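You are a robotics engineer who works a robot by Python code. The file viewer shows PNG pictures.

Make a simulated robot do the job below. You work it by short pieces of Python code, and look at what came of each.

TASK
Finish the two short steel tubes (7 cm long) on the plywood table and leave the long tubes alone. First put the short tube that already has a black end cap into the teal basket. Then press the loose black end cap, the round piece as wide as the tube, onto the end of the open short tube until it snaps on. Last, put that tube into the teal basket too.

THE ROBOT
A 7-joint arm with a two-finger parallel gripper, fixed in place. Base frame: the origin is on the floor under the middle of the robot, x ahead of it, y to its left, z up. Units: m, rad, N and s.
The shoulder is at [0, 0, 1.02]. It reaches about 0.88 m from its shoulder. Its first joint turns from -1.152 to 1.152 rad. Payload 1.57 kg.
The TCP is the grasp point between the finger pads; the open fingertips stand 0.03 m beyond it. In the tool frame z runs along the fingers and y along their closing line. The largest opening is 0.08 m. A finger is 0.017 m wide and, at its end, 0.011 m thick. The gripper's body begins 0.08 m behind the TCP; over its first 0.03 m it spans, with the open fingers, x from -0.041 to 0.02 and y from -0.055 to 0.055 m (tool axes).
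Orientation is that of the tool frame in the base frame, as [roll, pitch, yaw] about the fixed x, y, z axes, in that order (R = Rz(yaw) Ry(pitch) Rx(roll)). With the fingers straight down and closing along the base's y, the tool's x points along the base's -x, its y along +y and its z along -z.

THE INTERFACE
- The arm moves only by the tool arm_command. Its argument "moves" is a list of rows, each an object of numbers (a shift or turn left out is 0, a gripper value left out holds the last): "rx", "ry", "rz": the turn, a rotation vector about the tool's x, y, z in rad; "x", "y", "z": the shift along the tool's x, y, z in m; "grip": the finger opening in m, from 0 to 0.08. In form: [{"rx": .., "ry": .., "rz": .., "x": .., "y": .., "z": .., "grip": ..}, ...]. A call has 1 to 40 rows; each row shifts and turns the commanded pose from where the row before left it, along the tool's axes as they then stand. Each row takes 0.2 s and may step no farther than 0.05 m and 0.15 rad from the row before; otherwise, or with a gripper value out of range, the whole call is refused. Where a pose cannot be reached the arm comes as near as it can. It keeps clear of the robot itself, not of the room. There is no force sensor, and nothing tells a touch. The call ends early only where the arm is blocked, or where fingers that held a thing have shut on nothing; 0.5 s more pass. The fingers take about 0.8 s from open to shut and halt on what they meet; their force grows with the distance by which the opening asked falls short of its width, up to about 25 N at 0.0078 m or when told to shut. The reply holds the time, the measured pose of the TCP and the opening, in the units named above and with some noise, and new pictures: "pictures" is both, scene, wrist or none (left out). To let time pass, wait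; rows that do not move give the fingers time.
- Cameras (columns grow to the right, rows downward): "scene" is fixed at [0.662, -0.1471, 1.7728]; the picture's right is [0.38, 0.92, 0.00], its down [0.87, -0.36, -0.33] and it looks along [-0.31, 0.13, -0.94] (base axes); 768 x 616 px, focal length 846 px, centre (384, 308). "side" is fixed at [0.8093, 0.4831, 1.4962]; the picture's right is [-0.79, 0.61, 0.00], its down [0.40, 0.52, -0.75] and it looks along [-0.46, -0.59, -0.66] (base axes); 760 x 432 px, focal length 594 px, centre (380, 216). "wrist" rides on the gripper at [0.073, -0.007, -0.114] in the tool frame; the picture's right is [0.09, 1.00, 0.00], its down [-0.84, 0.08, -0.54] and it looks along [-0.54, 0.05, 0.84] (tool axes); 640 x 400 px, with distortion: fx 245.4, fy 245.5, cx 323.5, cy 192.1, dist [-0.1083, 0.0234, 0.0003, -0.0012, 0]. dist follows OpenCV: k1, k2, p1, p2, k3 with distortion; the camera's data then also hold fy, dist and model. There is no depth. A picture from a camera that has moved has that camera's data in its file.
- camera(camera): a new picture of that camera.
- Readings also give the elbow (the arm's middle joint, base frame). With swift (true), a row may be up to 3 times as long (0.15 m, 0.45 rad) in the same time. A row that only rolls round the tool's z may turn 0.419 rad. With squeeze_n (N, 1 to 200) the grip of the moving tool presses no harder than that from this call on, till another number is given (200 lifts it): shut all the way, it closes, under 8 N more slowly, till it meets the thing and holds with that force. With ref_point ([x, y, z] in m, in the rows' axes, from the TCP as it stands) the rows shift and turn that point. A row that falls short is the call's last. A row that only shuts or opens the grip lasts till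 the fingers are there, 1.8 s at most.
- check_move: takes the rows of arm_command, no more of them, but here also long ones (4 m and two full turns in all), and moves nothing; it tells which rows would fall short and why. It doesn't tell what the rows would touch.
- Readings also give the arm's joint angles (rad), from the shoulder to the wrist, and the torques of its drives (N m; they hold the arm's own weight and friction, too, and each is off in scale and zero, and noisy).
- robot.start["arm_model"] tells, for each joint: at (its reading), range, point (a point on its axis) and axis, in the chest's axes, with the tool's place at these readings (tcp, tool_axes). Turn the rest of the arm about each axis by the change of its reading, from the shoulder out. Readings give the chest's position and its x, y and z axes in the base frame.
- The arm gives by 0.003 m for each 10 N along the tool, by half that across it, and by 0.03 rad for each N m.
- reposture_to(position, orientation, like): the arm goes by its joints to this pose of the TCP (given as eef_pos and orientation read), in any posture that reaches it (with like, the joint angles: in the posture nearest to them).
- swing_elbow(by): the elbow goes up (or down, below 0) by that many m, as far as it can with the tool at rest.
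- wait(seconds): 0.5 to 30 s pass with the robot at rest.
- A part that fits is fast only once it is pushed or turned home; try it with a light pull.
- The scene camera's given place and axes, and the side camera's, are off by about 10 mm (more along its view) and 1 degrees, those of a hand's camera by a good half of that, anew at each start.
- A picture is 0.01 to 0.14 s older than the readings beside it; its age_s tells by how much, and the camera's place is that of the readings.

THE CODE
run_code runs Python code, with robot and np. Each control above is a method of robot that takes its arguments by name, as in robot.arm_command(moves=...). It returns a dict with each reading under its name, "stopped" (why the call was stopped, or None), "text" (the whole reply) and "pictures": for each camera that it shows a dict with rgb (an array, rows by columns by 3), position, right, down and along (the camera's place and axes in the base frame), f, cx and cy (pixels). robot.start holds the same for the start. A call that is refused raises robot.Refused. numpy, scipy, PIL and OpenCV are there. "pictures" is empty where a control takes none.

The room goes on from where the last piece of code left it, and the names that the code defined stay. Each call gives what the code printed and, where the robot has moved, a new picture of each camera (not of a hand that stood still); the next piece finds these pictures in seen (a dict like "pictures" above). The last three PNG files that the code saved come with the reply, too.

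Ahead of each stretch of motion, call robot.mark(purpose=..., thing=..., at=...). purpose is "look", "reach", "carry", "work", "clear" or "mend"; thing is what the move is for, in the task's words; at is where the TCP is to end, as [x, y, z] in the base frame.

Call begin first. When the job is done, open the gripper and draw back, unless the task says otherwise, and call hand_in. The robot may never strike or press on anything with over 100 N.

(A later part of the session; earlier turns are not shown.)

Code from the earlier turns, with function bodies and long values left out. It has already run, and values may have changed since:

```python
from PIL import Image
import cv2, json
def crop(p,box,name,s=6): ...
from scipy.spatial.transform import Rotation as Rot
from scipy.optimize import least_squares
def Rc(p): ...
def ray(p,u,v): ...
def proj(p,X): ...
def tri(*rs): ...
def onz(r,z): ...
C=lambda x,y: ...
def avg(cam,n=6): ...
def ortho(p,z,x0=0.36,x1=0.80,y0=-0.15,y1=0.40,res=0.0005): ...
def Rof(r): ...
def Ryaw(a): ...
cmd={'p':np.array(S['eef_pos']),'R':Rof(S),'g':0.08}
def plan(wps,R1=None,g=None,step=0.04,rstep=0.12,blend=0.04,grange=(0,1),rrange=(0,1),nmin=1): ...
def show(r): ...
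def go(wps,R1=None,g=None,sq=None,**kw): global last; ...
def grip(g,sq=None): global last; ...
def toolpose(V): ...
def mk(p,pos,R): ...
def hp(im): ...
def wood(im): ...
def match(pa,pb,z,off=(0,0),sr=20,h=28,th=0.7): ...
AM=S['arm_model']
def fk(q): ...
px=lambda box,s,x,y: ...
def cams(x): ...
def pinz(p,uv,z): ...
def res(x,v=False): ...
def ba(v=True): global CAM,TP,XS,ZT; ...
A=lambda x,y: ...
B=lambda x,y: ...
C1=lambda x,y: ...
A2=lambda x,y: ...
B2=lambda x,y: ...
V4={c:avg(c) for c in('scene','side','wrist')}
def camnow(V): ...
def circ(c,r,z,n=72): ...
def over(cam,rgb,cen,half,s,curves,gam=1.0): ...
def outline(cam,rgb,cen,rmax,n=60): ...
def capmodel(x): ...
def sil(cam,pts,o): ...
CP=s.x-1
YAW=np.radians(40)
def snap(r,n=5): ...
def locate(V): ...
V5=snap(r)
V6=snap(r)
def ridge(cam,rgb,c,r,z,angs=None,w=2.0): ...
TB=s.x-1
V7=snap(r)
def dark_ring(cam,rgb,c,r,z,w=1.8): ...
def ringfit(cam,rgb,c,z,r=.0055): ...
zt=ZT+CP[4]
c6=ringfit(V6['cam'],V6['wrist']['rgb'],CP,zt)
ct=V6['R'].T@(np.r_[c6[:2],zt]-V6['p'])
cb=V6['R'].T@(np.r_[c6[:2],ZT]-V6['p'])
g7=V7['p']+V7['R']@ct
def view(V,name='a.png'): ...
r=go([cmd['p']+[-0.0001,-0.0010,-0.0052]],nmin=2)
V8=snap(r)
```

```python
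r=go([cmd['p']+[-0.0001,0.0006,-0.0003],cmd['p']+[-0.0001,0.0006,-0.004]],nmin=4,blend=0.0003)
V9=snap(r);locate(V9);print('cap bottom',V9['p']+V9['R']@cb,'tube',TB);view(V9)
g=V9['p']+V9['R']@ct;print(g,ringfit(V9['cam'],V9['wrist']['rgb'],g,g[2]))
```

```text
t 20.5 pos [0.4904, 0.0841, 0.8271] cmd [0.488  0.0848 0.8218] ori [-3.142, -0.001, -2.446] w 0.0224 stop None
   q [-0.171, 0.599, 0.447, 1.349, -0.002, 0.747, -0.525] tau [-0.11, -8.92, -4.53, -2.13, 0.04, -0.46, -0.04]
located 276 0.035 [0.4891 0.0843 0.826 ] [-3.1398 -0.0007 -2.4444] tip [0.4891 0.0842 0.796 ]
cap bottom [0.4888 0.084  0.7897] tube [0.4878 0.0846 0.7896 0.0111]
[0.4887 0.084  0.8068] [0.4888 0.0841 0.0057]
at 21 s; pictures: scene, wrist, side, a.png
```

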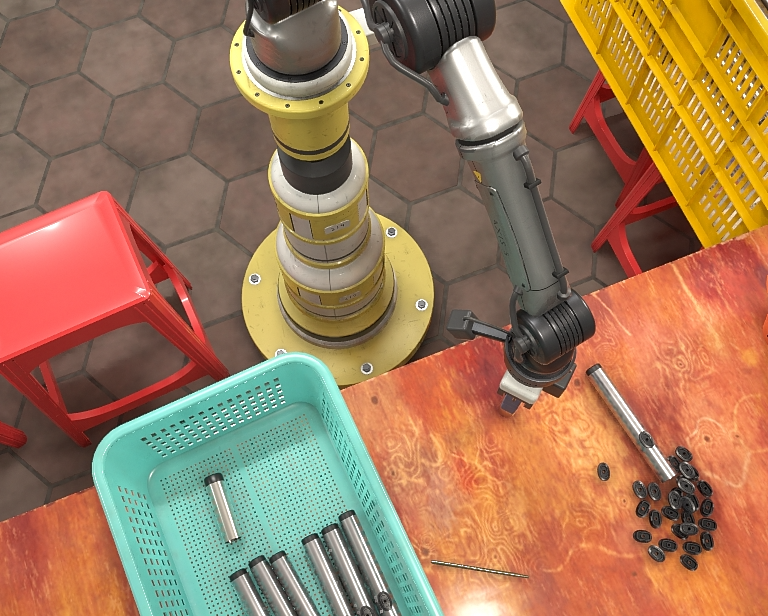

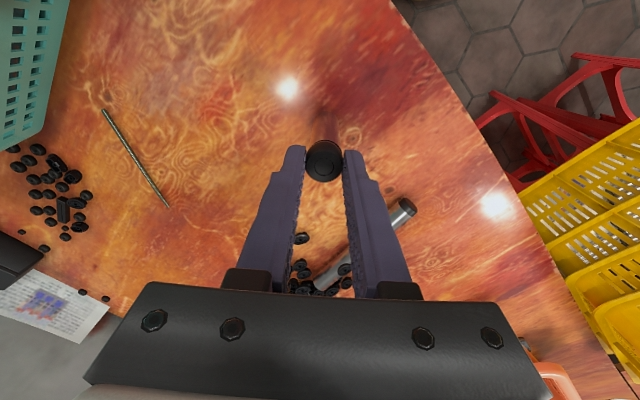

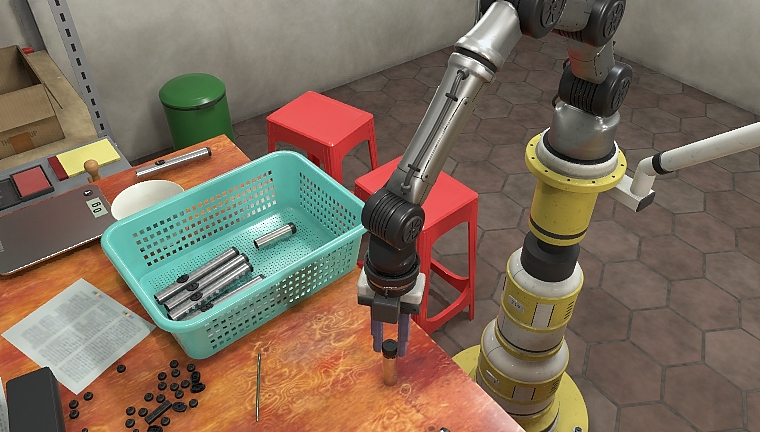

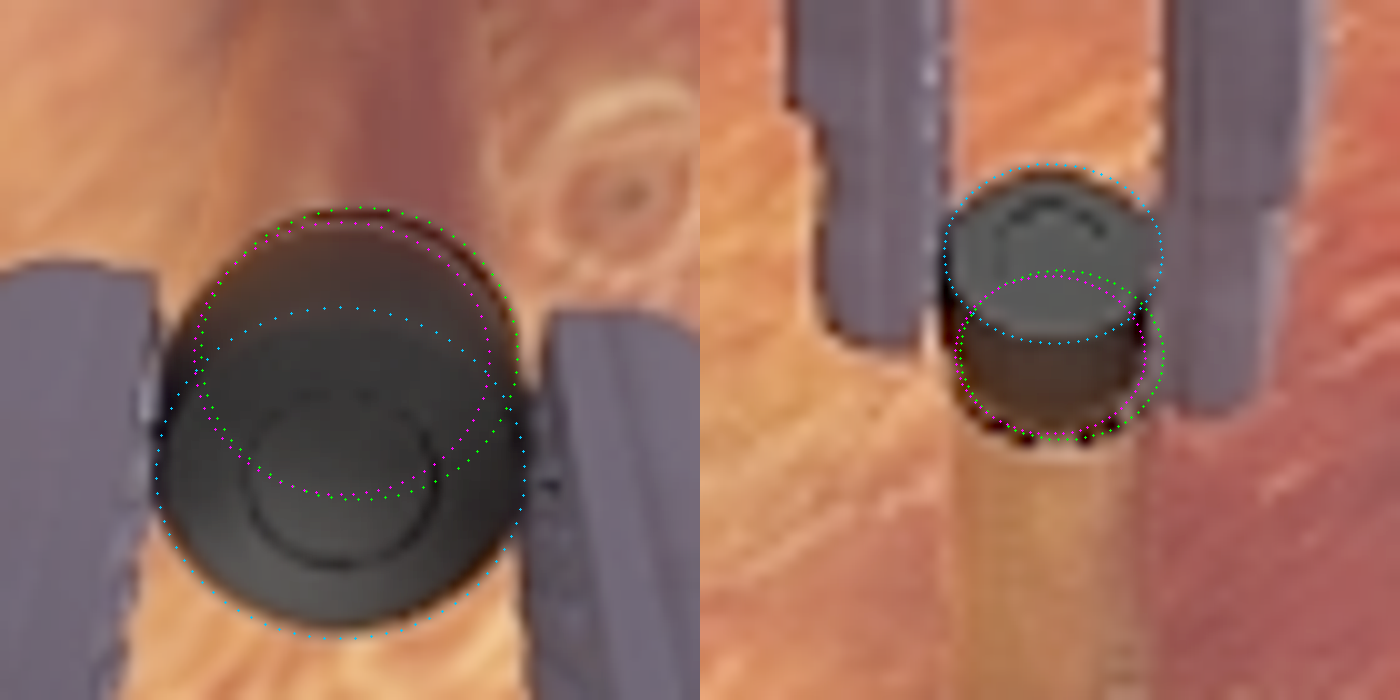

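```python
r=go([cmd['p']+[-0.0001,0.0,0.0048]],nmin=3)
V10=snap(r);locate(V10);print('cap bottom',V10['p']+V10['R']@cb,'tube',TB);view(V10)
g=V10['p']+V10['R']@ct;print(g,ringfit(V10['cam'],V10['wrist']['rgb'],g,g[2]))
```

```text
t 21.3 pos [0.4902, 0.084, 0.8271] cmd [0.4879 0.0848 0.8266] ori [3.14, -0.001, -2.446] w 0.0224 stop None
   q [-0.169, 0.599, 0.447, 1.349, 0.002, 0.749, -0.529] tau [0.59, -12.57, -6.79, -3.09, -0.02, 0.1, -0.11]
located 275 0.036 [0.4891 0.0842 0.826 ] [ 3.1399 -0.0003 -2.4442] tip [0.489  0.0843 0.796 ]
cap bottom [0.4887 0.0841 0.7897] tube [0.4878 0.0846 0.7896 0.0111]
[0.4887 0.0841 0.8068] [0.4887 0.0841 0.0057]
at 21 s; pictures: scene, wrist, side, a.png
```

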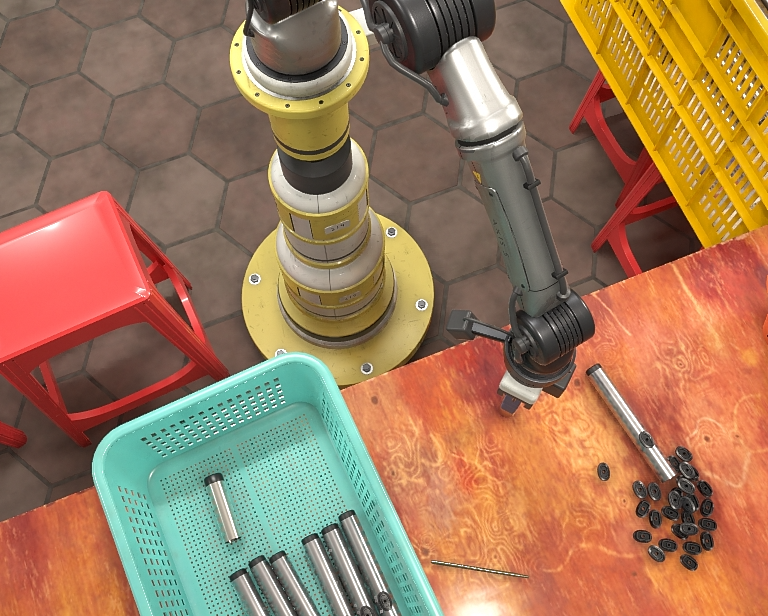

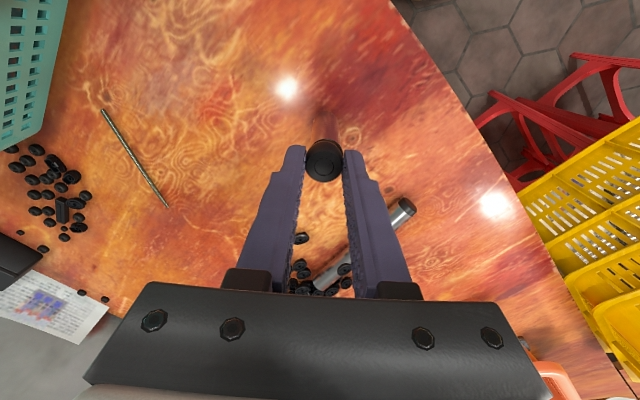

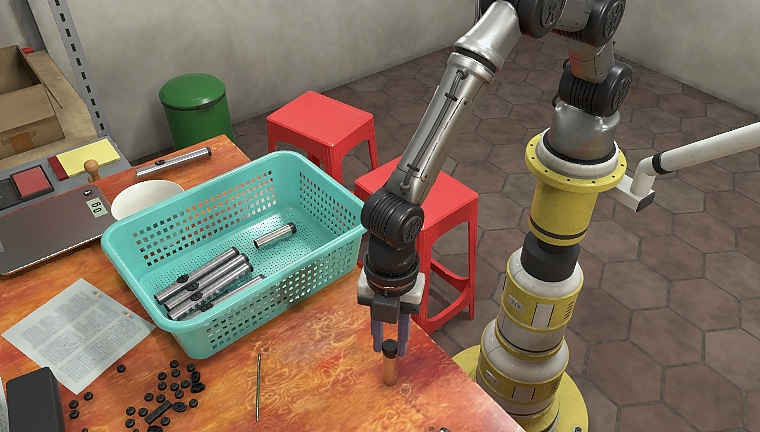

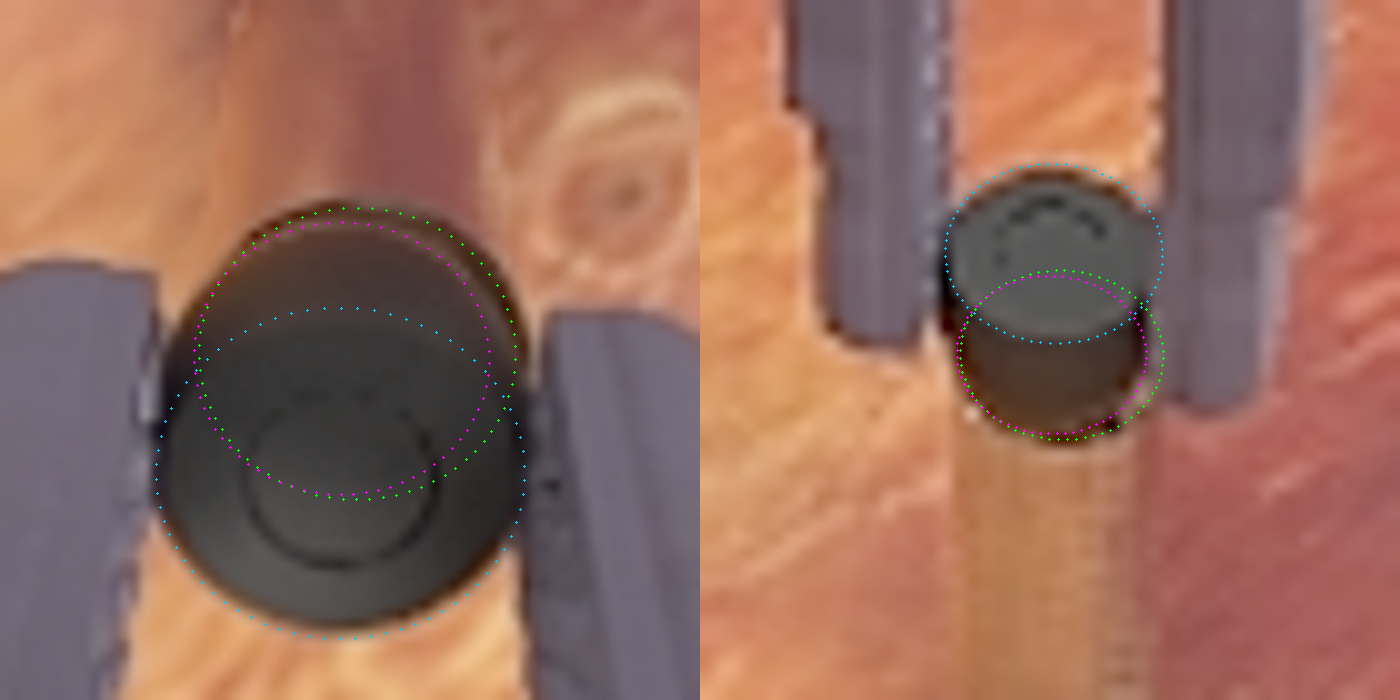

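```python
def step(d,n=2):
    global VL
    r=go([cmd['p']+np.array(d)],nmin=n)
    VL=snap(r,4);locate(VL);b=VL['p']+VL['R']@cb
    g=VL['p']+VL['R']@ct
    print('cap bottom - rim (mm)',(b-TB[:3])*1000,' ring slip',(ringfit(VL['cam'],VL['wrist']['rgb'],g,g[2])[:2]-g[:2])*1000);view(VL);return VL
V11=step([-0.0004,0.0002,0.0016])
```

```text
t 22.3 pos [0.4862, 0.0842, 0.8291] cmd [0.4875 0.085  0.8282] ori [3.14, -0.001, -2.446] w 0.0224 stop None
   q [-0.171, 0.588, 0.45, 1.358, 0.003, 0.745, -0.529] tau [0.31, -11.64, -7.15, -3.5, -0.08, 0.16, -0.08]
located 282 0.03 [0.4869 0.0842 0.8282] [ 3.1399 -0.0001 -2.4442] tip [0.4869 0.0842 0.7982]
cap bottom - rim (mm) [-1.2939 -0.655   2.3516]  ring slip [0.0373 0.0219]
at 22 s; pictures: scene, wrist, side, a.png
```

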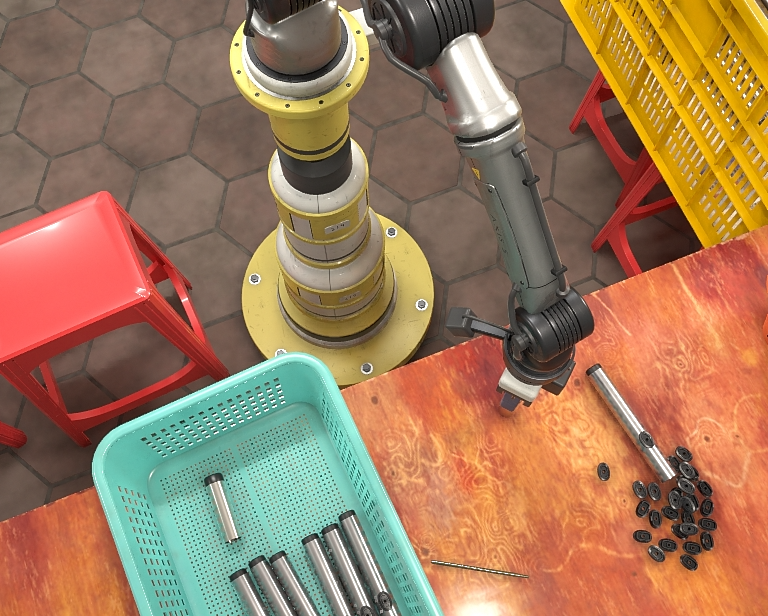

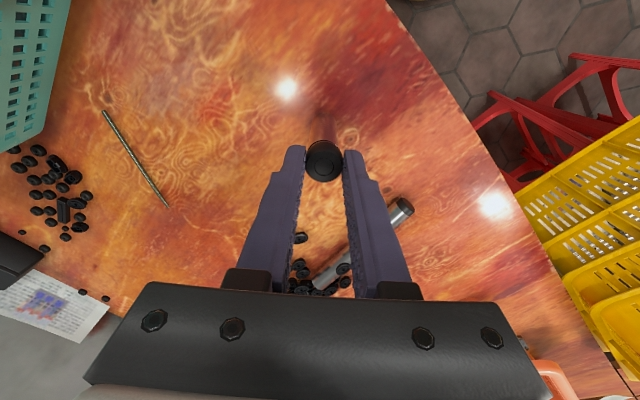

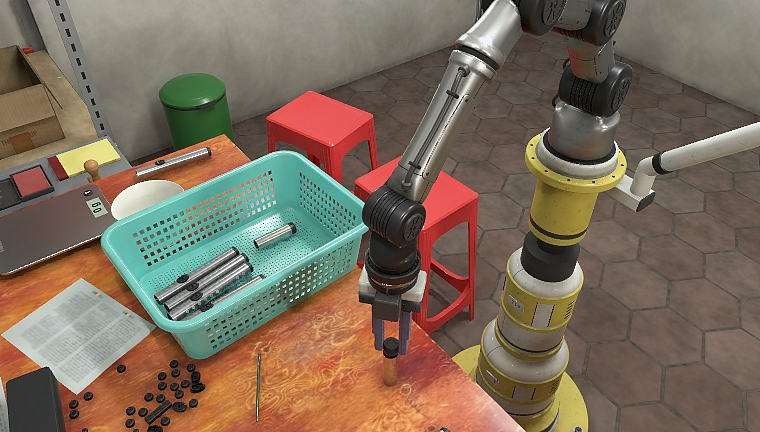

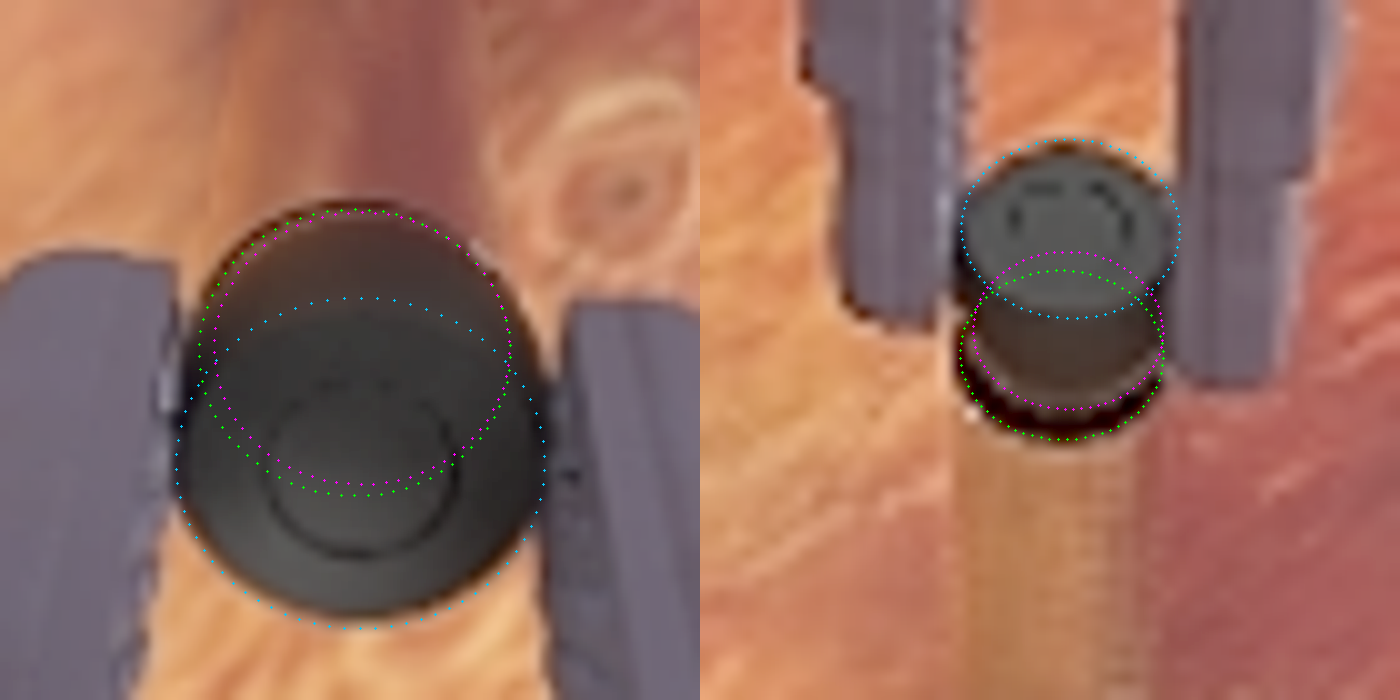

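```python
V12=step([0.0007,0.0005,-0.0011],3)
```

```text
t 23.1 pos [0.4887, 0.0849, 0.8269] cmd [0.4882 0.0855 0.8271] ori [3.138, -0.001, -2.446] w 0.0224 stop None
   q [-0.171, 0.595, 0.447, 1.353, 0.003, 0.749, -0.529] tau [0.01, -12.0, -7.17, -3.32, -0.11, 0.0, -0.04]
located 278 0.032 [0.4883 0.0846 0.827 ] [ 3.1392 -0.0011 -2.4444] tip [0.4882 0.0846 0.797 ]
cap bottom - rim (mm) [ 0.0521 -0.2432  1.1274]  ring slip [0.0434 0.0281]
at 23 s; pictures: scene, wrist, side, a.png
```

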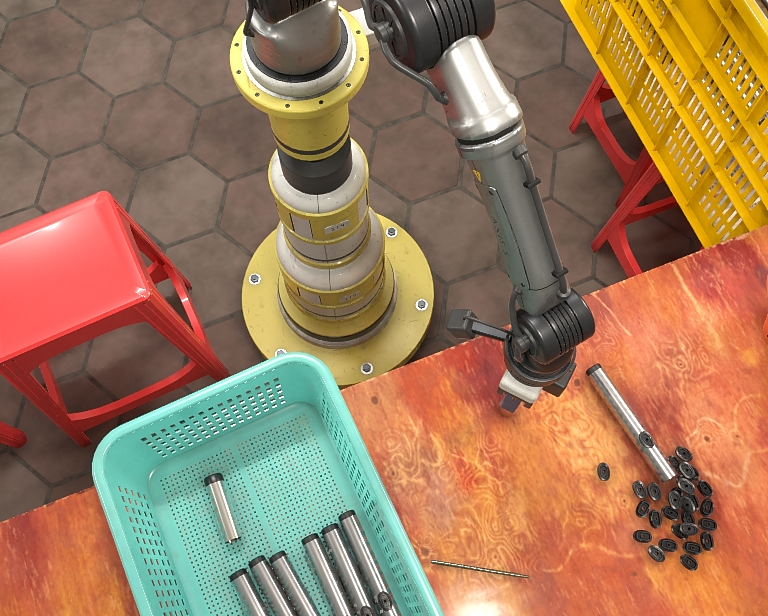

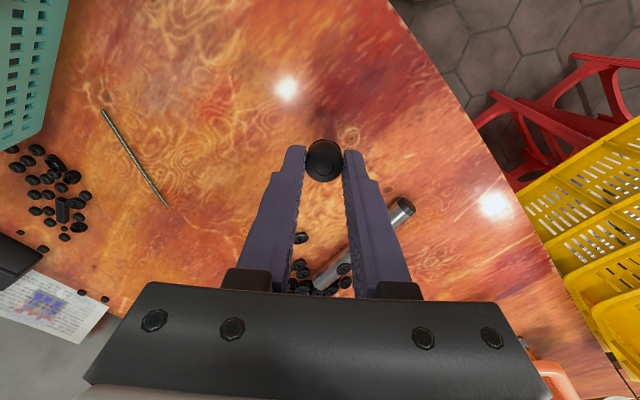

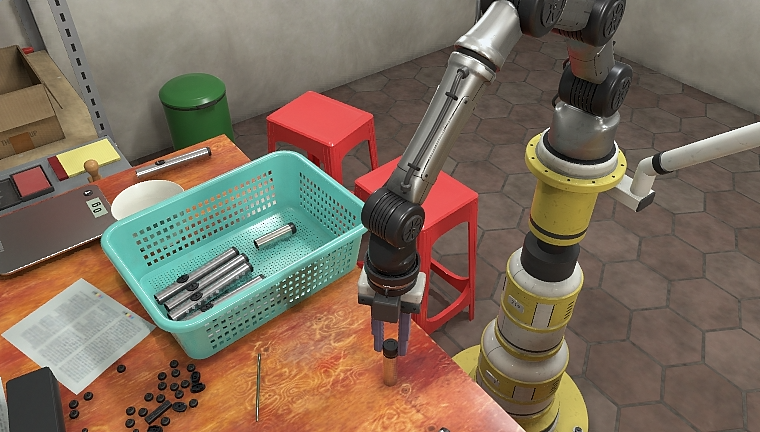

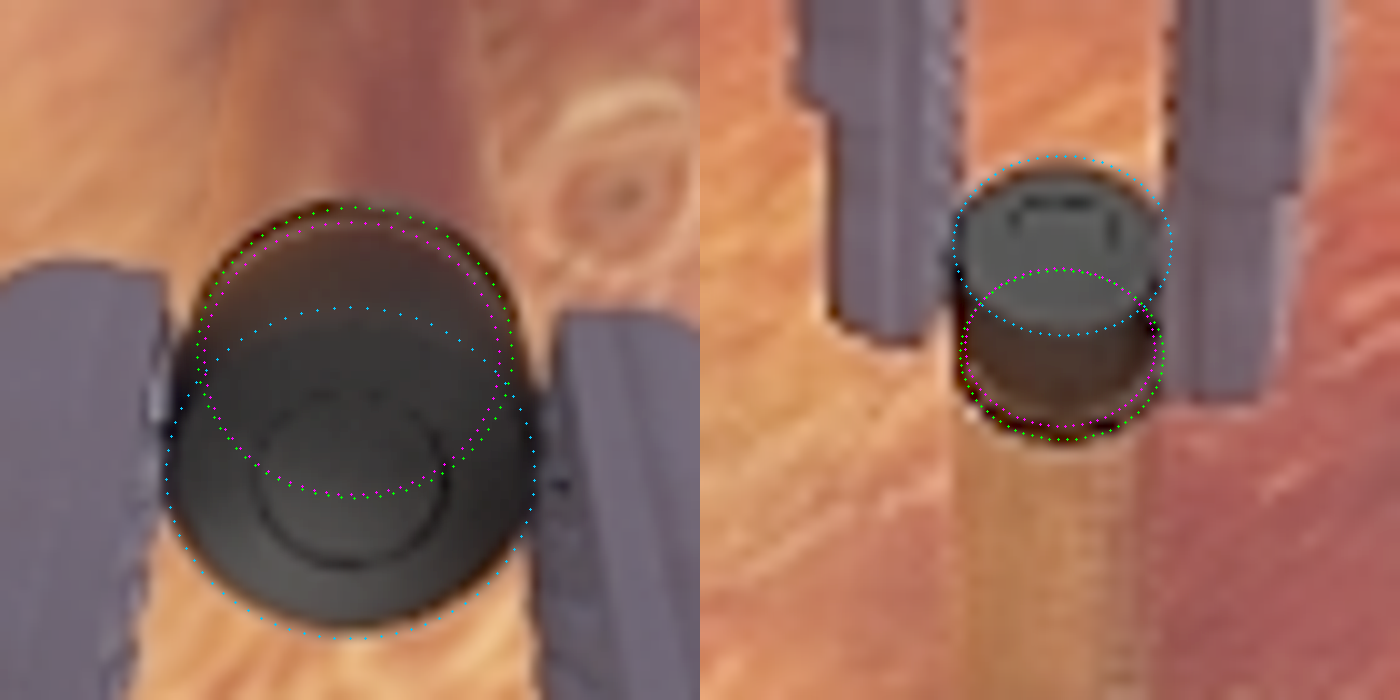

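```python
V13=step([-0.0001,0.0,-0.0045],3)
```

```text
t 23.9 pos [0.4885, 0.0843, 0.8248] cmd [0.4881 0.0855 0.8226] ori [3.14, 0.001, -2.446] w 0.0224 stop None
   q [-0.171, 0.599, 0.45, 1.351, 0.003, 0.742, -0.529] tau [0.23, -10.32, -6.31, -3.27, -0.19, 0.03, -0.01]
located 276 0.029 [0.4886 0.0848 0.8244] [ 3.14    0.001  -2.4444] tip [0.4886 0.0848 0.7944]
cap bottom - rim (mm) [ 0.4515 -0.0069 -1.4633]  ring slip [0.1268 0.1021]
at 24 s; pictures: scene, wrist, side, a.png
```

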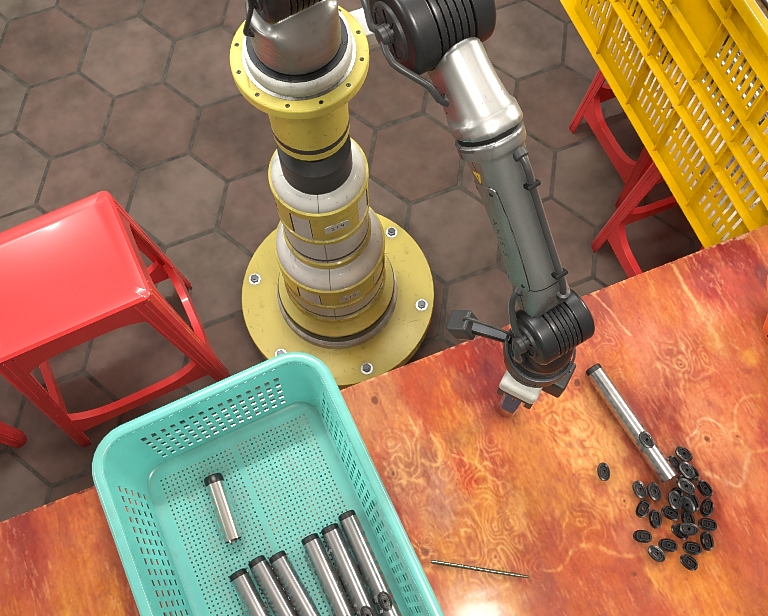

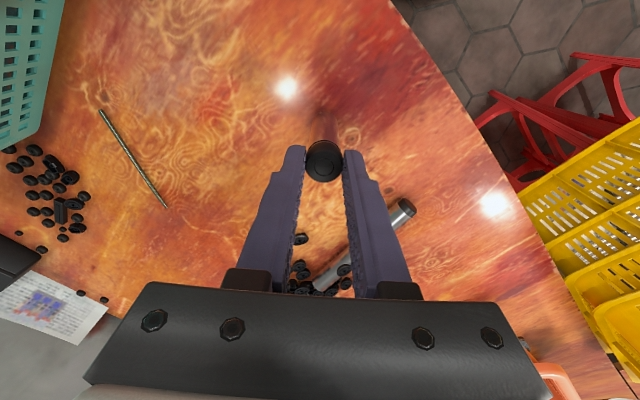

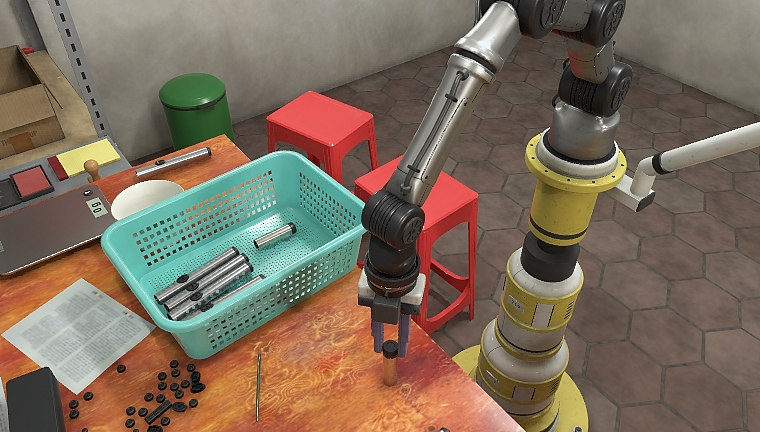

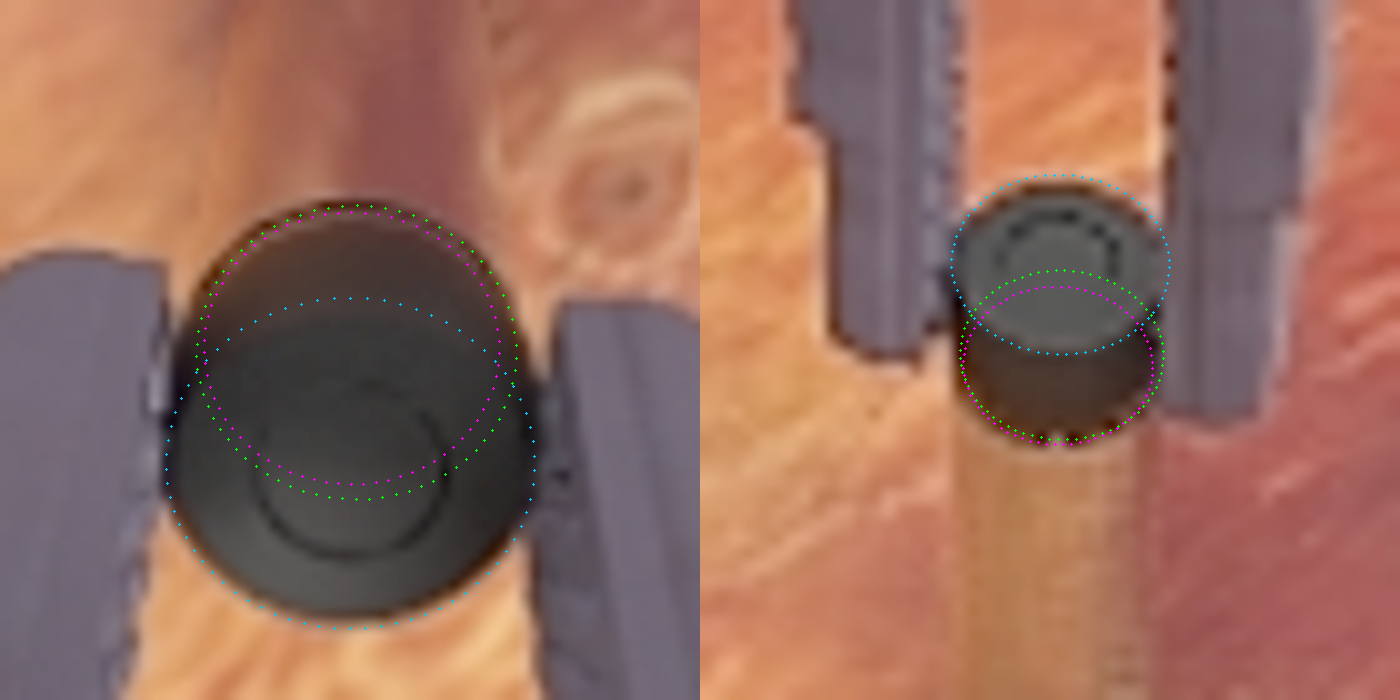

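```python
TAU0=np.array([0.15,-12.3,-6.92,-3.23,-0.08,0.04,-0.06])
def jac(q,pt):
    Rr=np.eye(3);t=np.zeros(3);J=[]
    for i in range(7):
        a=Rr@np.array(AM['axis'][i]);o=Rr@np.array(AM['point'][i])+t
        J.append(np.cross(a,pt-[0,0,1.02]-o))
        Ri=Rot.from_rotvec(a*(q[i]-AM['at'][i])).as_matrix();Rr=Ri@Rr;t=o+Ri@(t-o)
    return np.array(J)
def force(r):
    J=jac(r['joint angles'],TB[:3]);w=1/np.array([.25,.35,.22,.18,.05,.08,.05])
    return np.linalg.lstsq(J*w[:,None],-(np.array(r['joint torques'])-TAU0)*w,rcond=None)[0]
print([force(V['r']) for V in(V8,V9,V10,V12,V13)])
V14=step([-0.0011,-0.0002,-0.004],3);print('F',force(last))
```

```text
[array([-0.1343,  0.0819,  0.1793]), array([-1.6088, -0.9403,  7.9648]), array([ 0.3145,  0.0088, -0.1987]), array([-0.2261,  0.0234,  0.02  ]), array([-0.5445,  0.4278,  2.4095])]
t 24.6 pos [0.4882, 0.0843, 0.8246] cmd [0.487  0.0853 0.8186] ori [-3.141, 0.003, -2.445] w 0.0224 stop None
   q [-0.171, 0.597, 0.452, 1.353, 0.003, 0.737, -0.529] tau [0.98, -7.82, -3.54, -1.47, -0.11, -0.4, -0.11]
located 278 0.03 [0.4883 0.0849 0.8242] [-3.1415  0.002  -2.4442] tip [0.4884 0.085  0.7942]
cap bottom - rim (mm) [ 0.2187  0.1308 -1.6529]  ring slip [0.1493 0.1279]
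F [-1.5769  0.2735 10.2554]
at 25 s; pictures: scene, wrist, side, a.png
```

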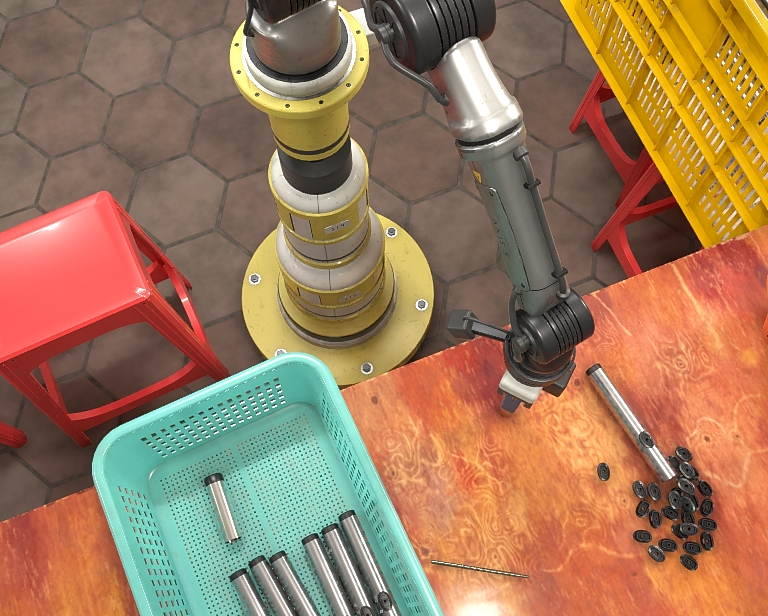

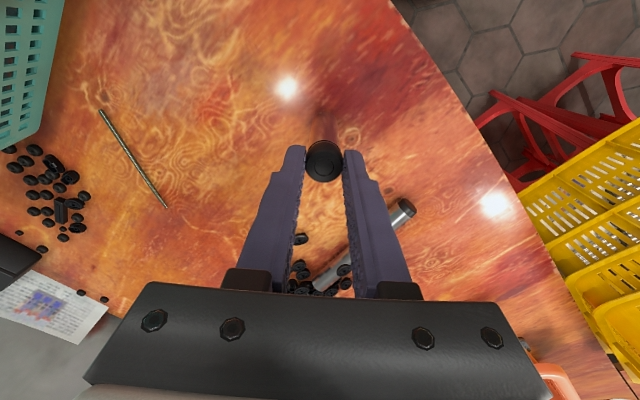

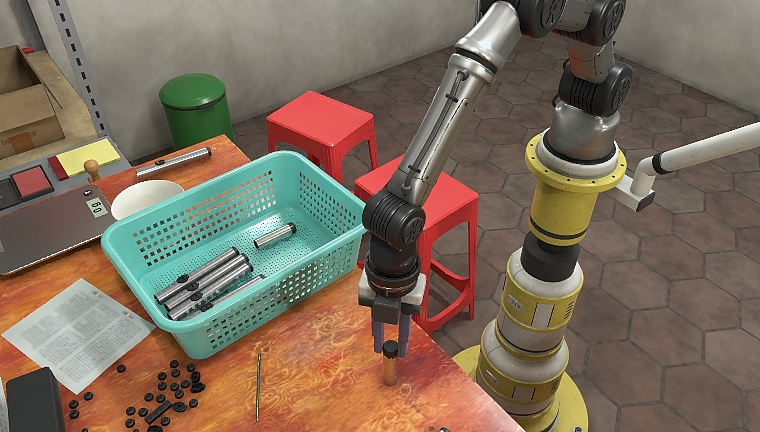

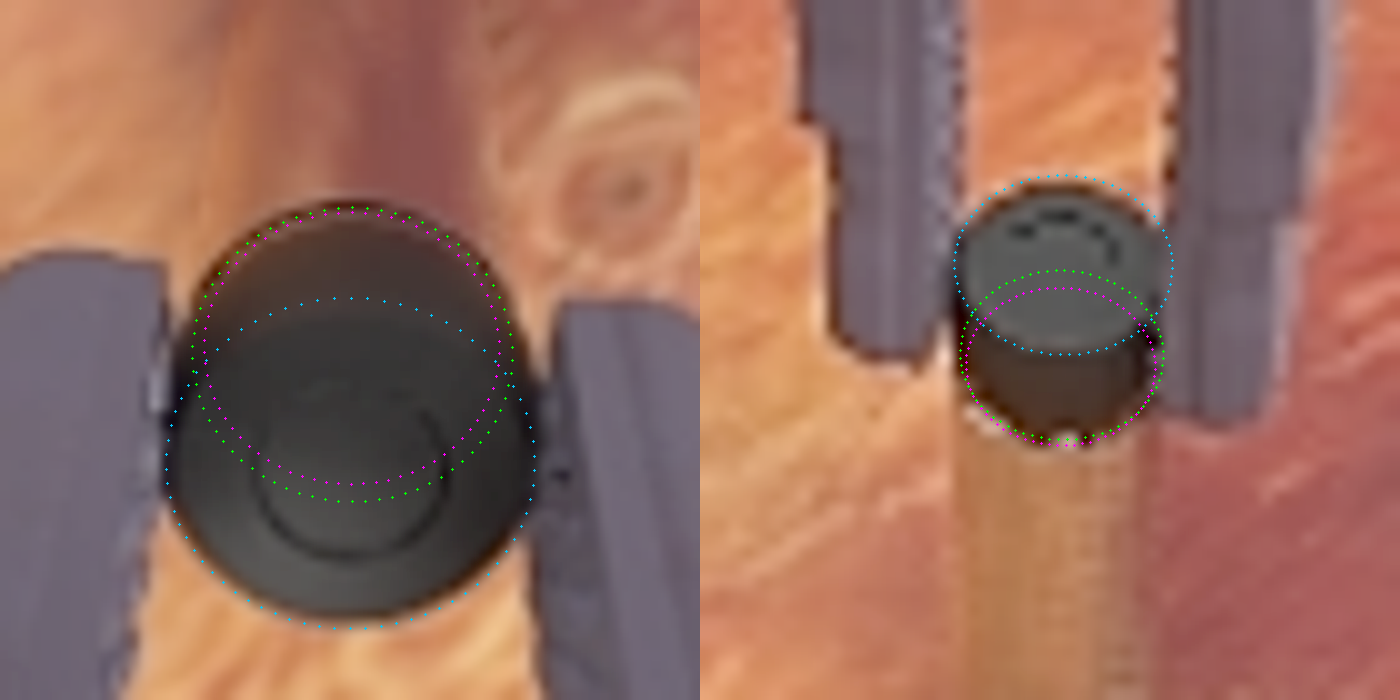

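```python
V15=step([-0.0028,-0.0005,-0.004],3);print('F',force(last))
```

```text
t 25.5 pos [0.4885, 0.0838, 0.8236] cmd [0.4842 0.0848 0.8146] ori [-3.137, 0.013, -2.446] w 0.0226 stop None
   q [-0.171, 0.588, 0.459, 1.363, 0.003, 0.717, -0.529] tau [0.87, -4.06, -0.41, 0.79, -0.15, 0.32, -0.11]
located 276 0.034 [0.4877 0.0847 0.8237] [-3.1364  0.0124 -2.4441] tip [0.4881 0.0848 0.7937]
cap bottom - rim (mm) [-0.0117 -0.0201 -2.1949]  ring slip [0.3281 0.2695]
F [ 0.8396  0.8187 15.9765]
at 25 s; pictures: scene, wrist, side, a.png
```

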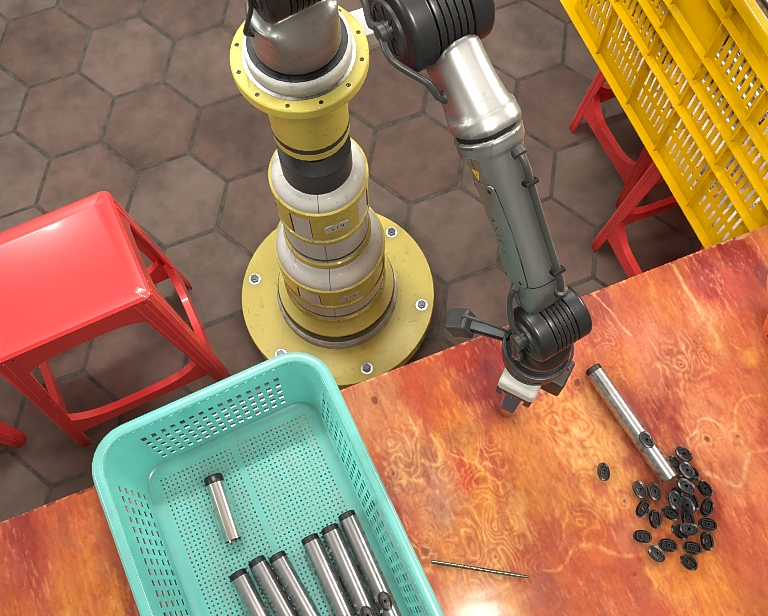

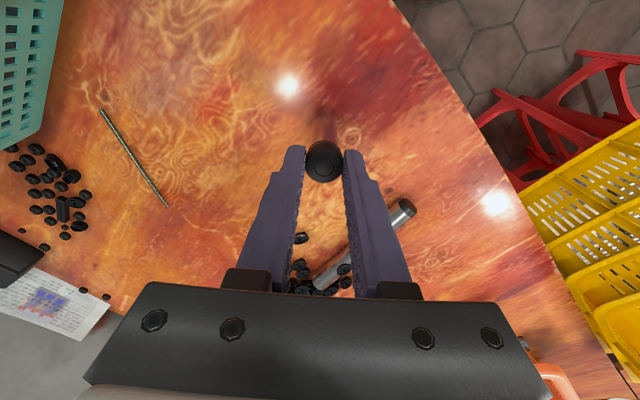

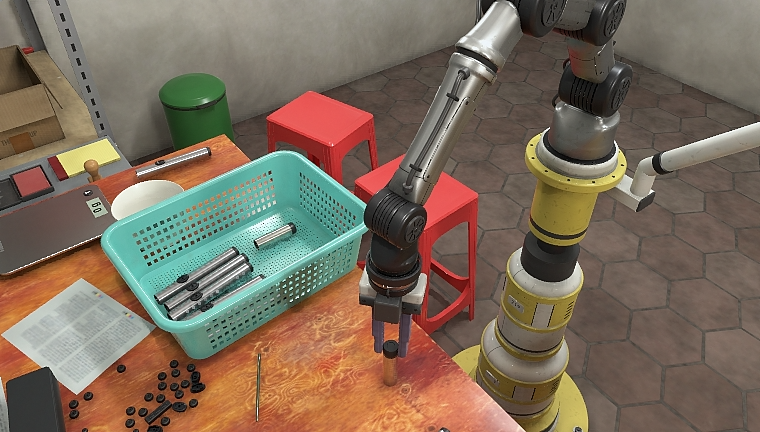

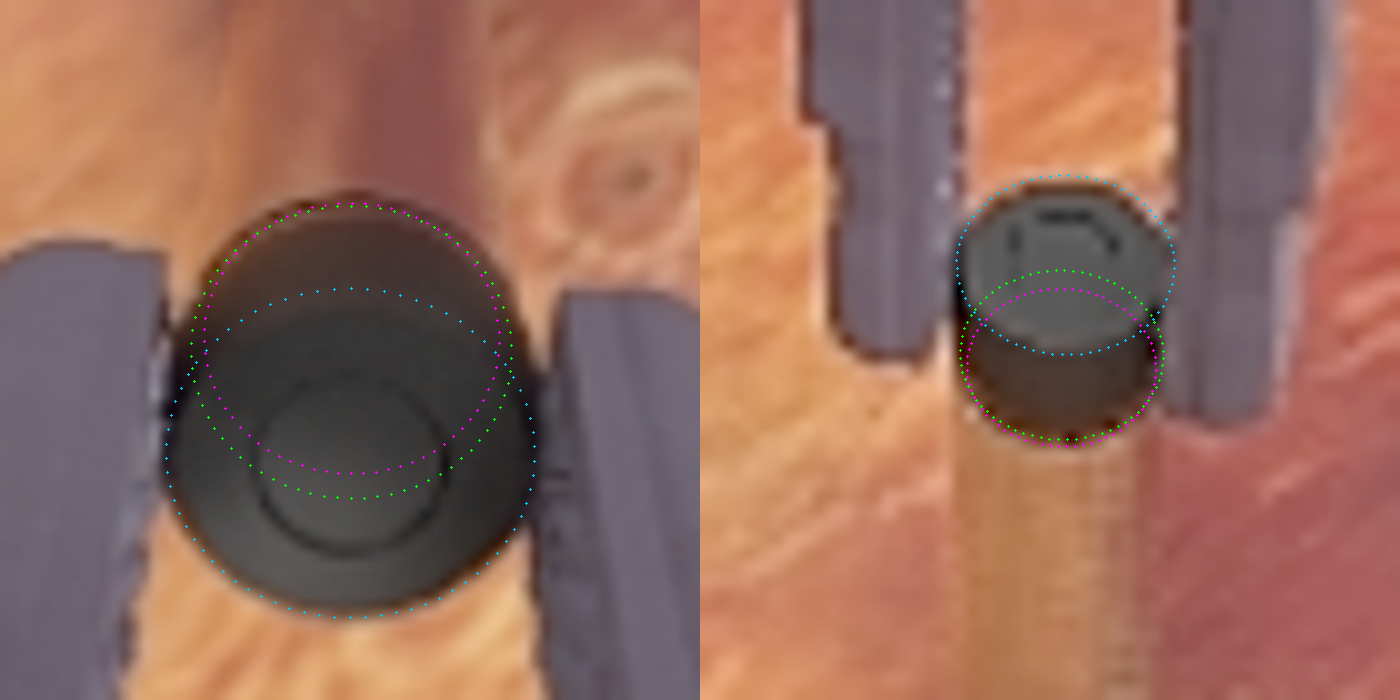

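```python
TAN=np.array([-0.171,0.985,0])
def press(p,th,n=3):
    global VL
    r=go([p],Rot.from_rotvec(TAN*th).as_matrix()@Ryaw(YAW),nmin=n,sq=200)
    VL=snap(r,2);locate(VL);b=VL['p']+VL['R']@cb;g=VL['p']+VL['R']@ct
    print('cap bottom - rim (mm)',(b-TB[:3])*1000,' ring slip',(ringfit(VL['cam'],VL['wrist']['rgb'],g,g[2])[:2]-g[:2])*1000,'F',force(r));view(VL);return VL
V16=press([0.4834,0.0850,0.8095],0.016)
```

```text
t 26.4 pos [0.4871, 0.0836, 0.818] cmd [0.4834 0.085  0.8095] ori [-3.138, 0.002, -2.444] w 0.0228 stop None
   q [-0.173, 0.602, 0.461, 1.356, -0.003, 0.721, -0.52] tau [-0.08, -3.92, -0.84, 0.62, -0.03, 0.53, -0.02]
located 275 0.035 [0.4868 0.0845 0.8177] [-3.1371  0.0004 -2.4441] tip [0.4869 0.0844 0.7877]
cap bottom - rim (mm) [-1.2261 -0.4407 -8.1821]  ring slip [2.8436 2.7667] F [ 1.7105 -0.0253 14.7071]
at 26 s; pictures: scene, wrist, side, a.png
```

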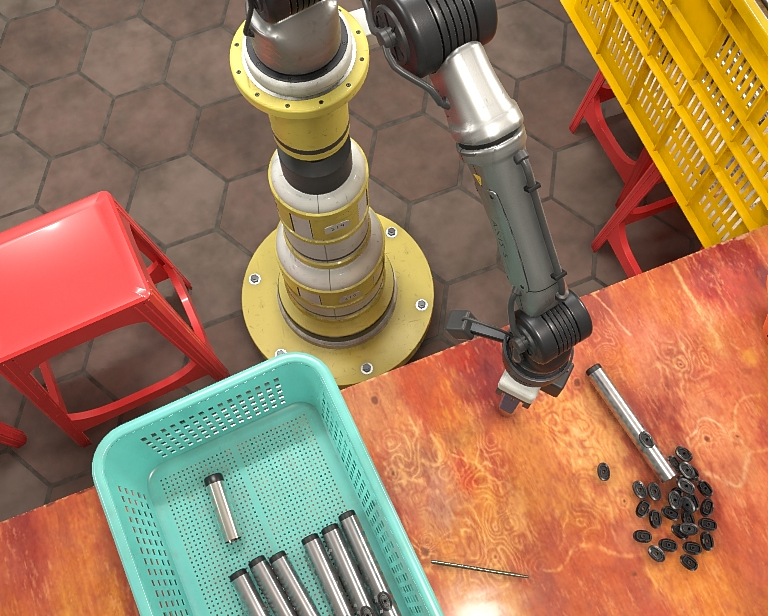

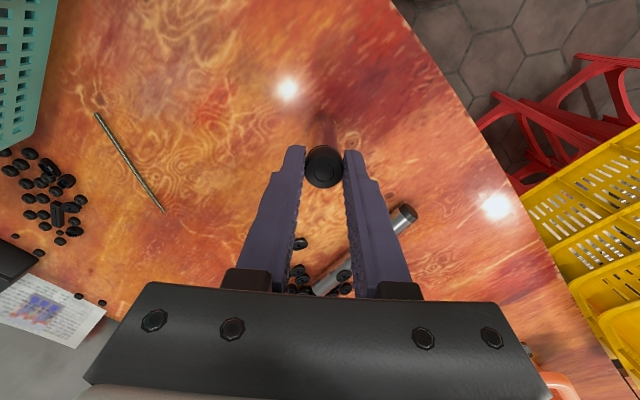

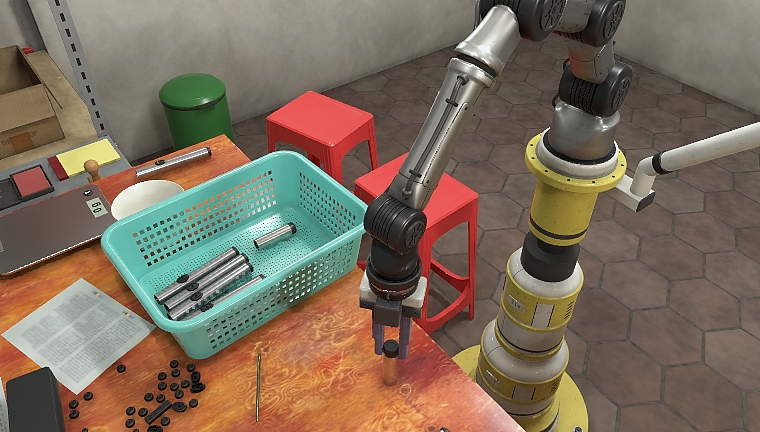

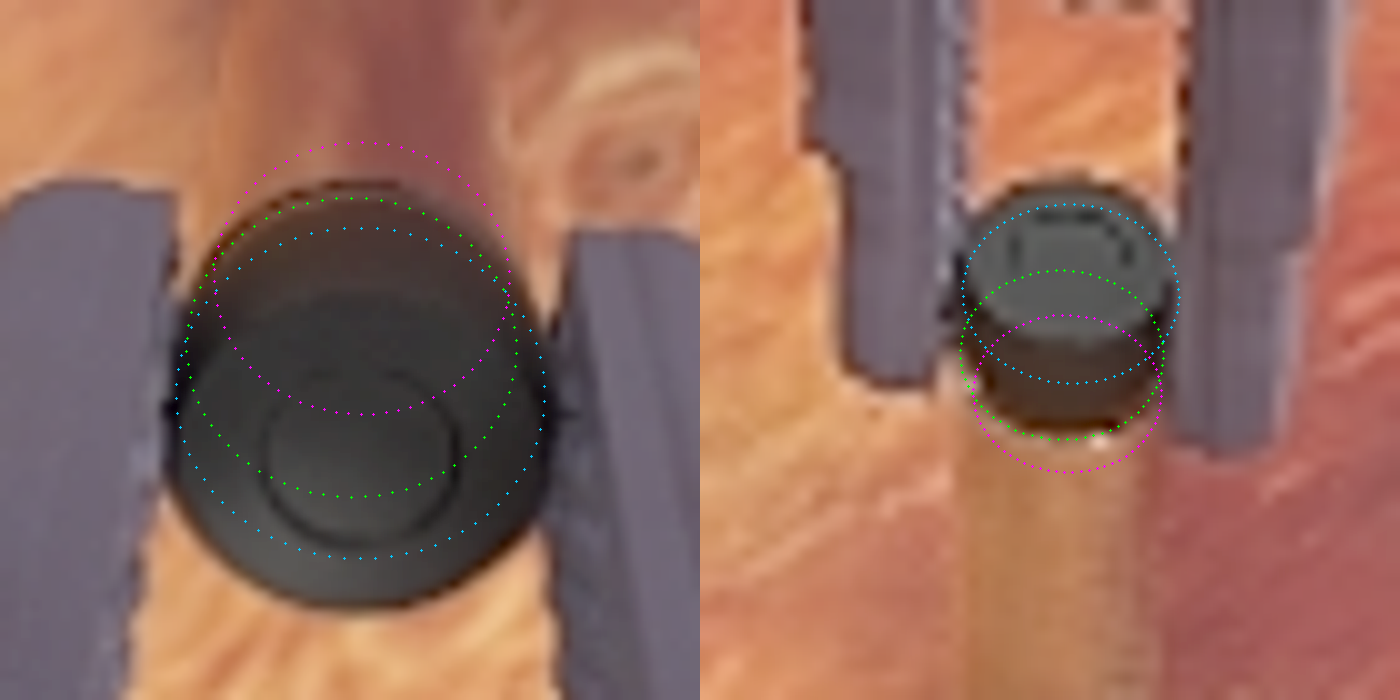

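```python
V17=press([0.4882,0.0853,0.8172],0.0)
```

```text
t 27.3 pos [0.4881, 0.0844, 0.8177] cmd [0.4882 0.0853 0.8172] ori [3.14, -0.004, -2.444] w 0.0226 stop None
   q [-0.171, 0.609, 0.457, 1.349, 0.0, 0.731, -0.527] tau [0.48, -11.99, -6.82, -3.05, -0.21, 0.04, -0.03]
located 274 0.028 [0.4877 0.0841 0.8173] [ 3.1407 -0.004  -2.4434] tip [0.4876 0.0841 0.7873]
cap bottom - rim (mm) [-0.5641 -0.8076 -8.5794]  ring slip [-0.4841 -0.116 ] F [-0.0942  0.749   0.4593]
at 27 s; pictures: scene, wrist, side, a.png
```

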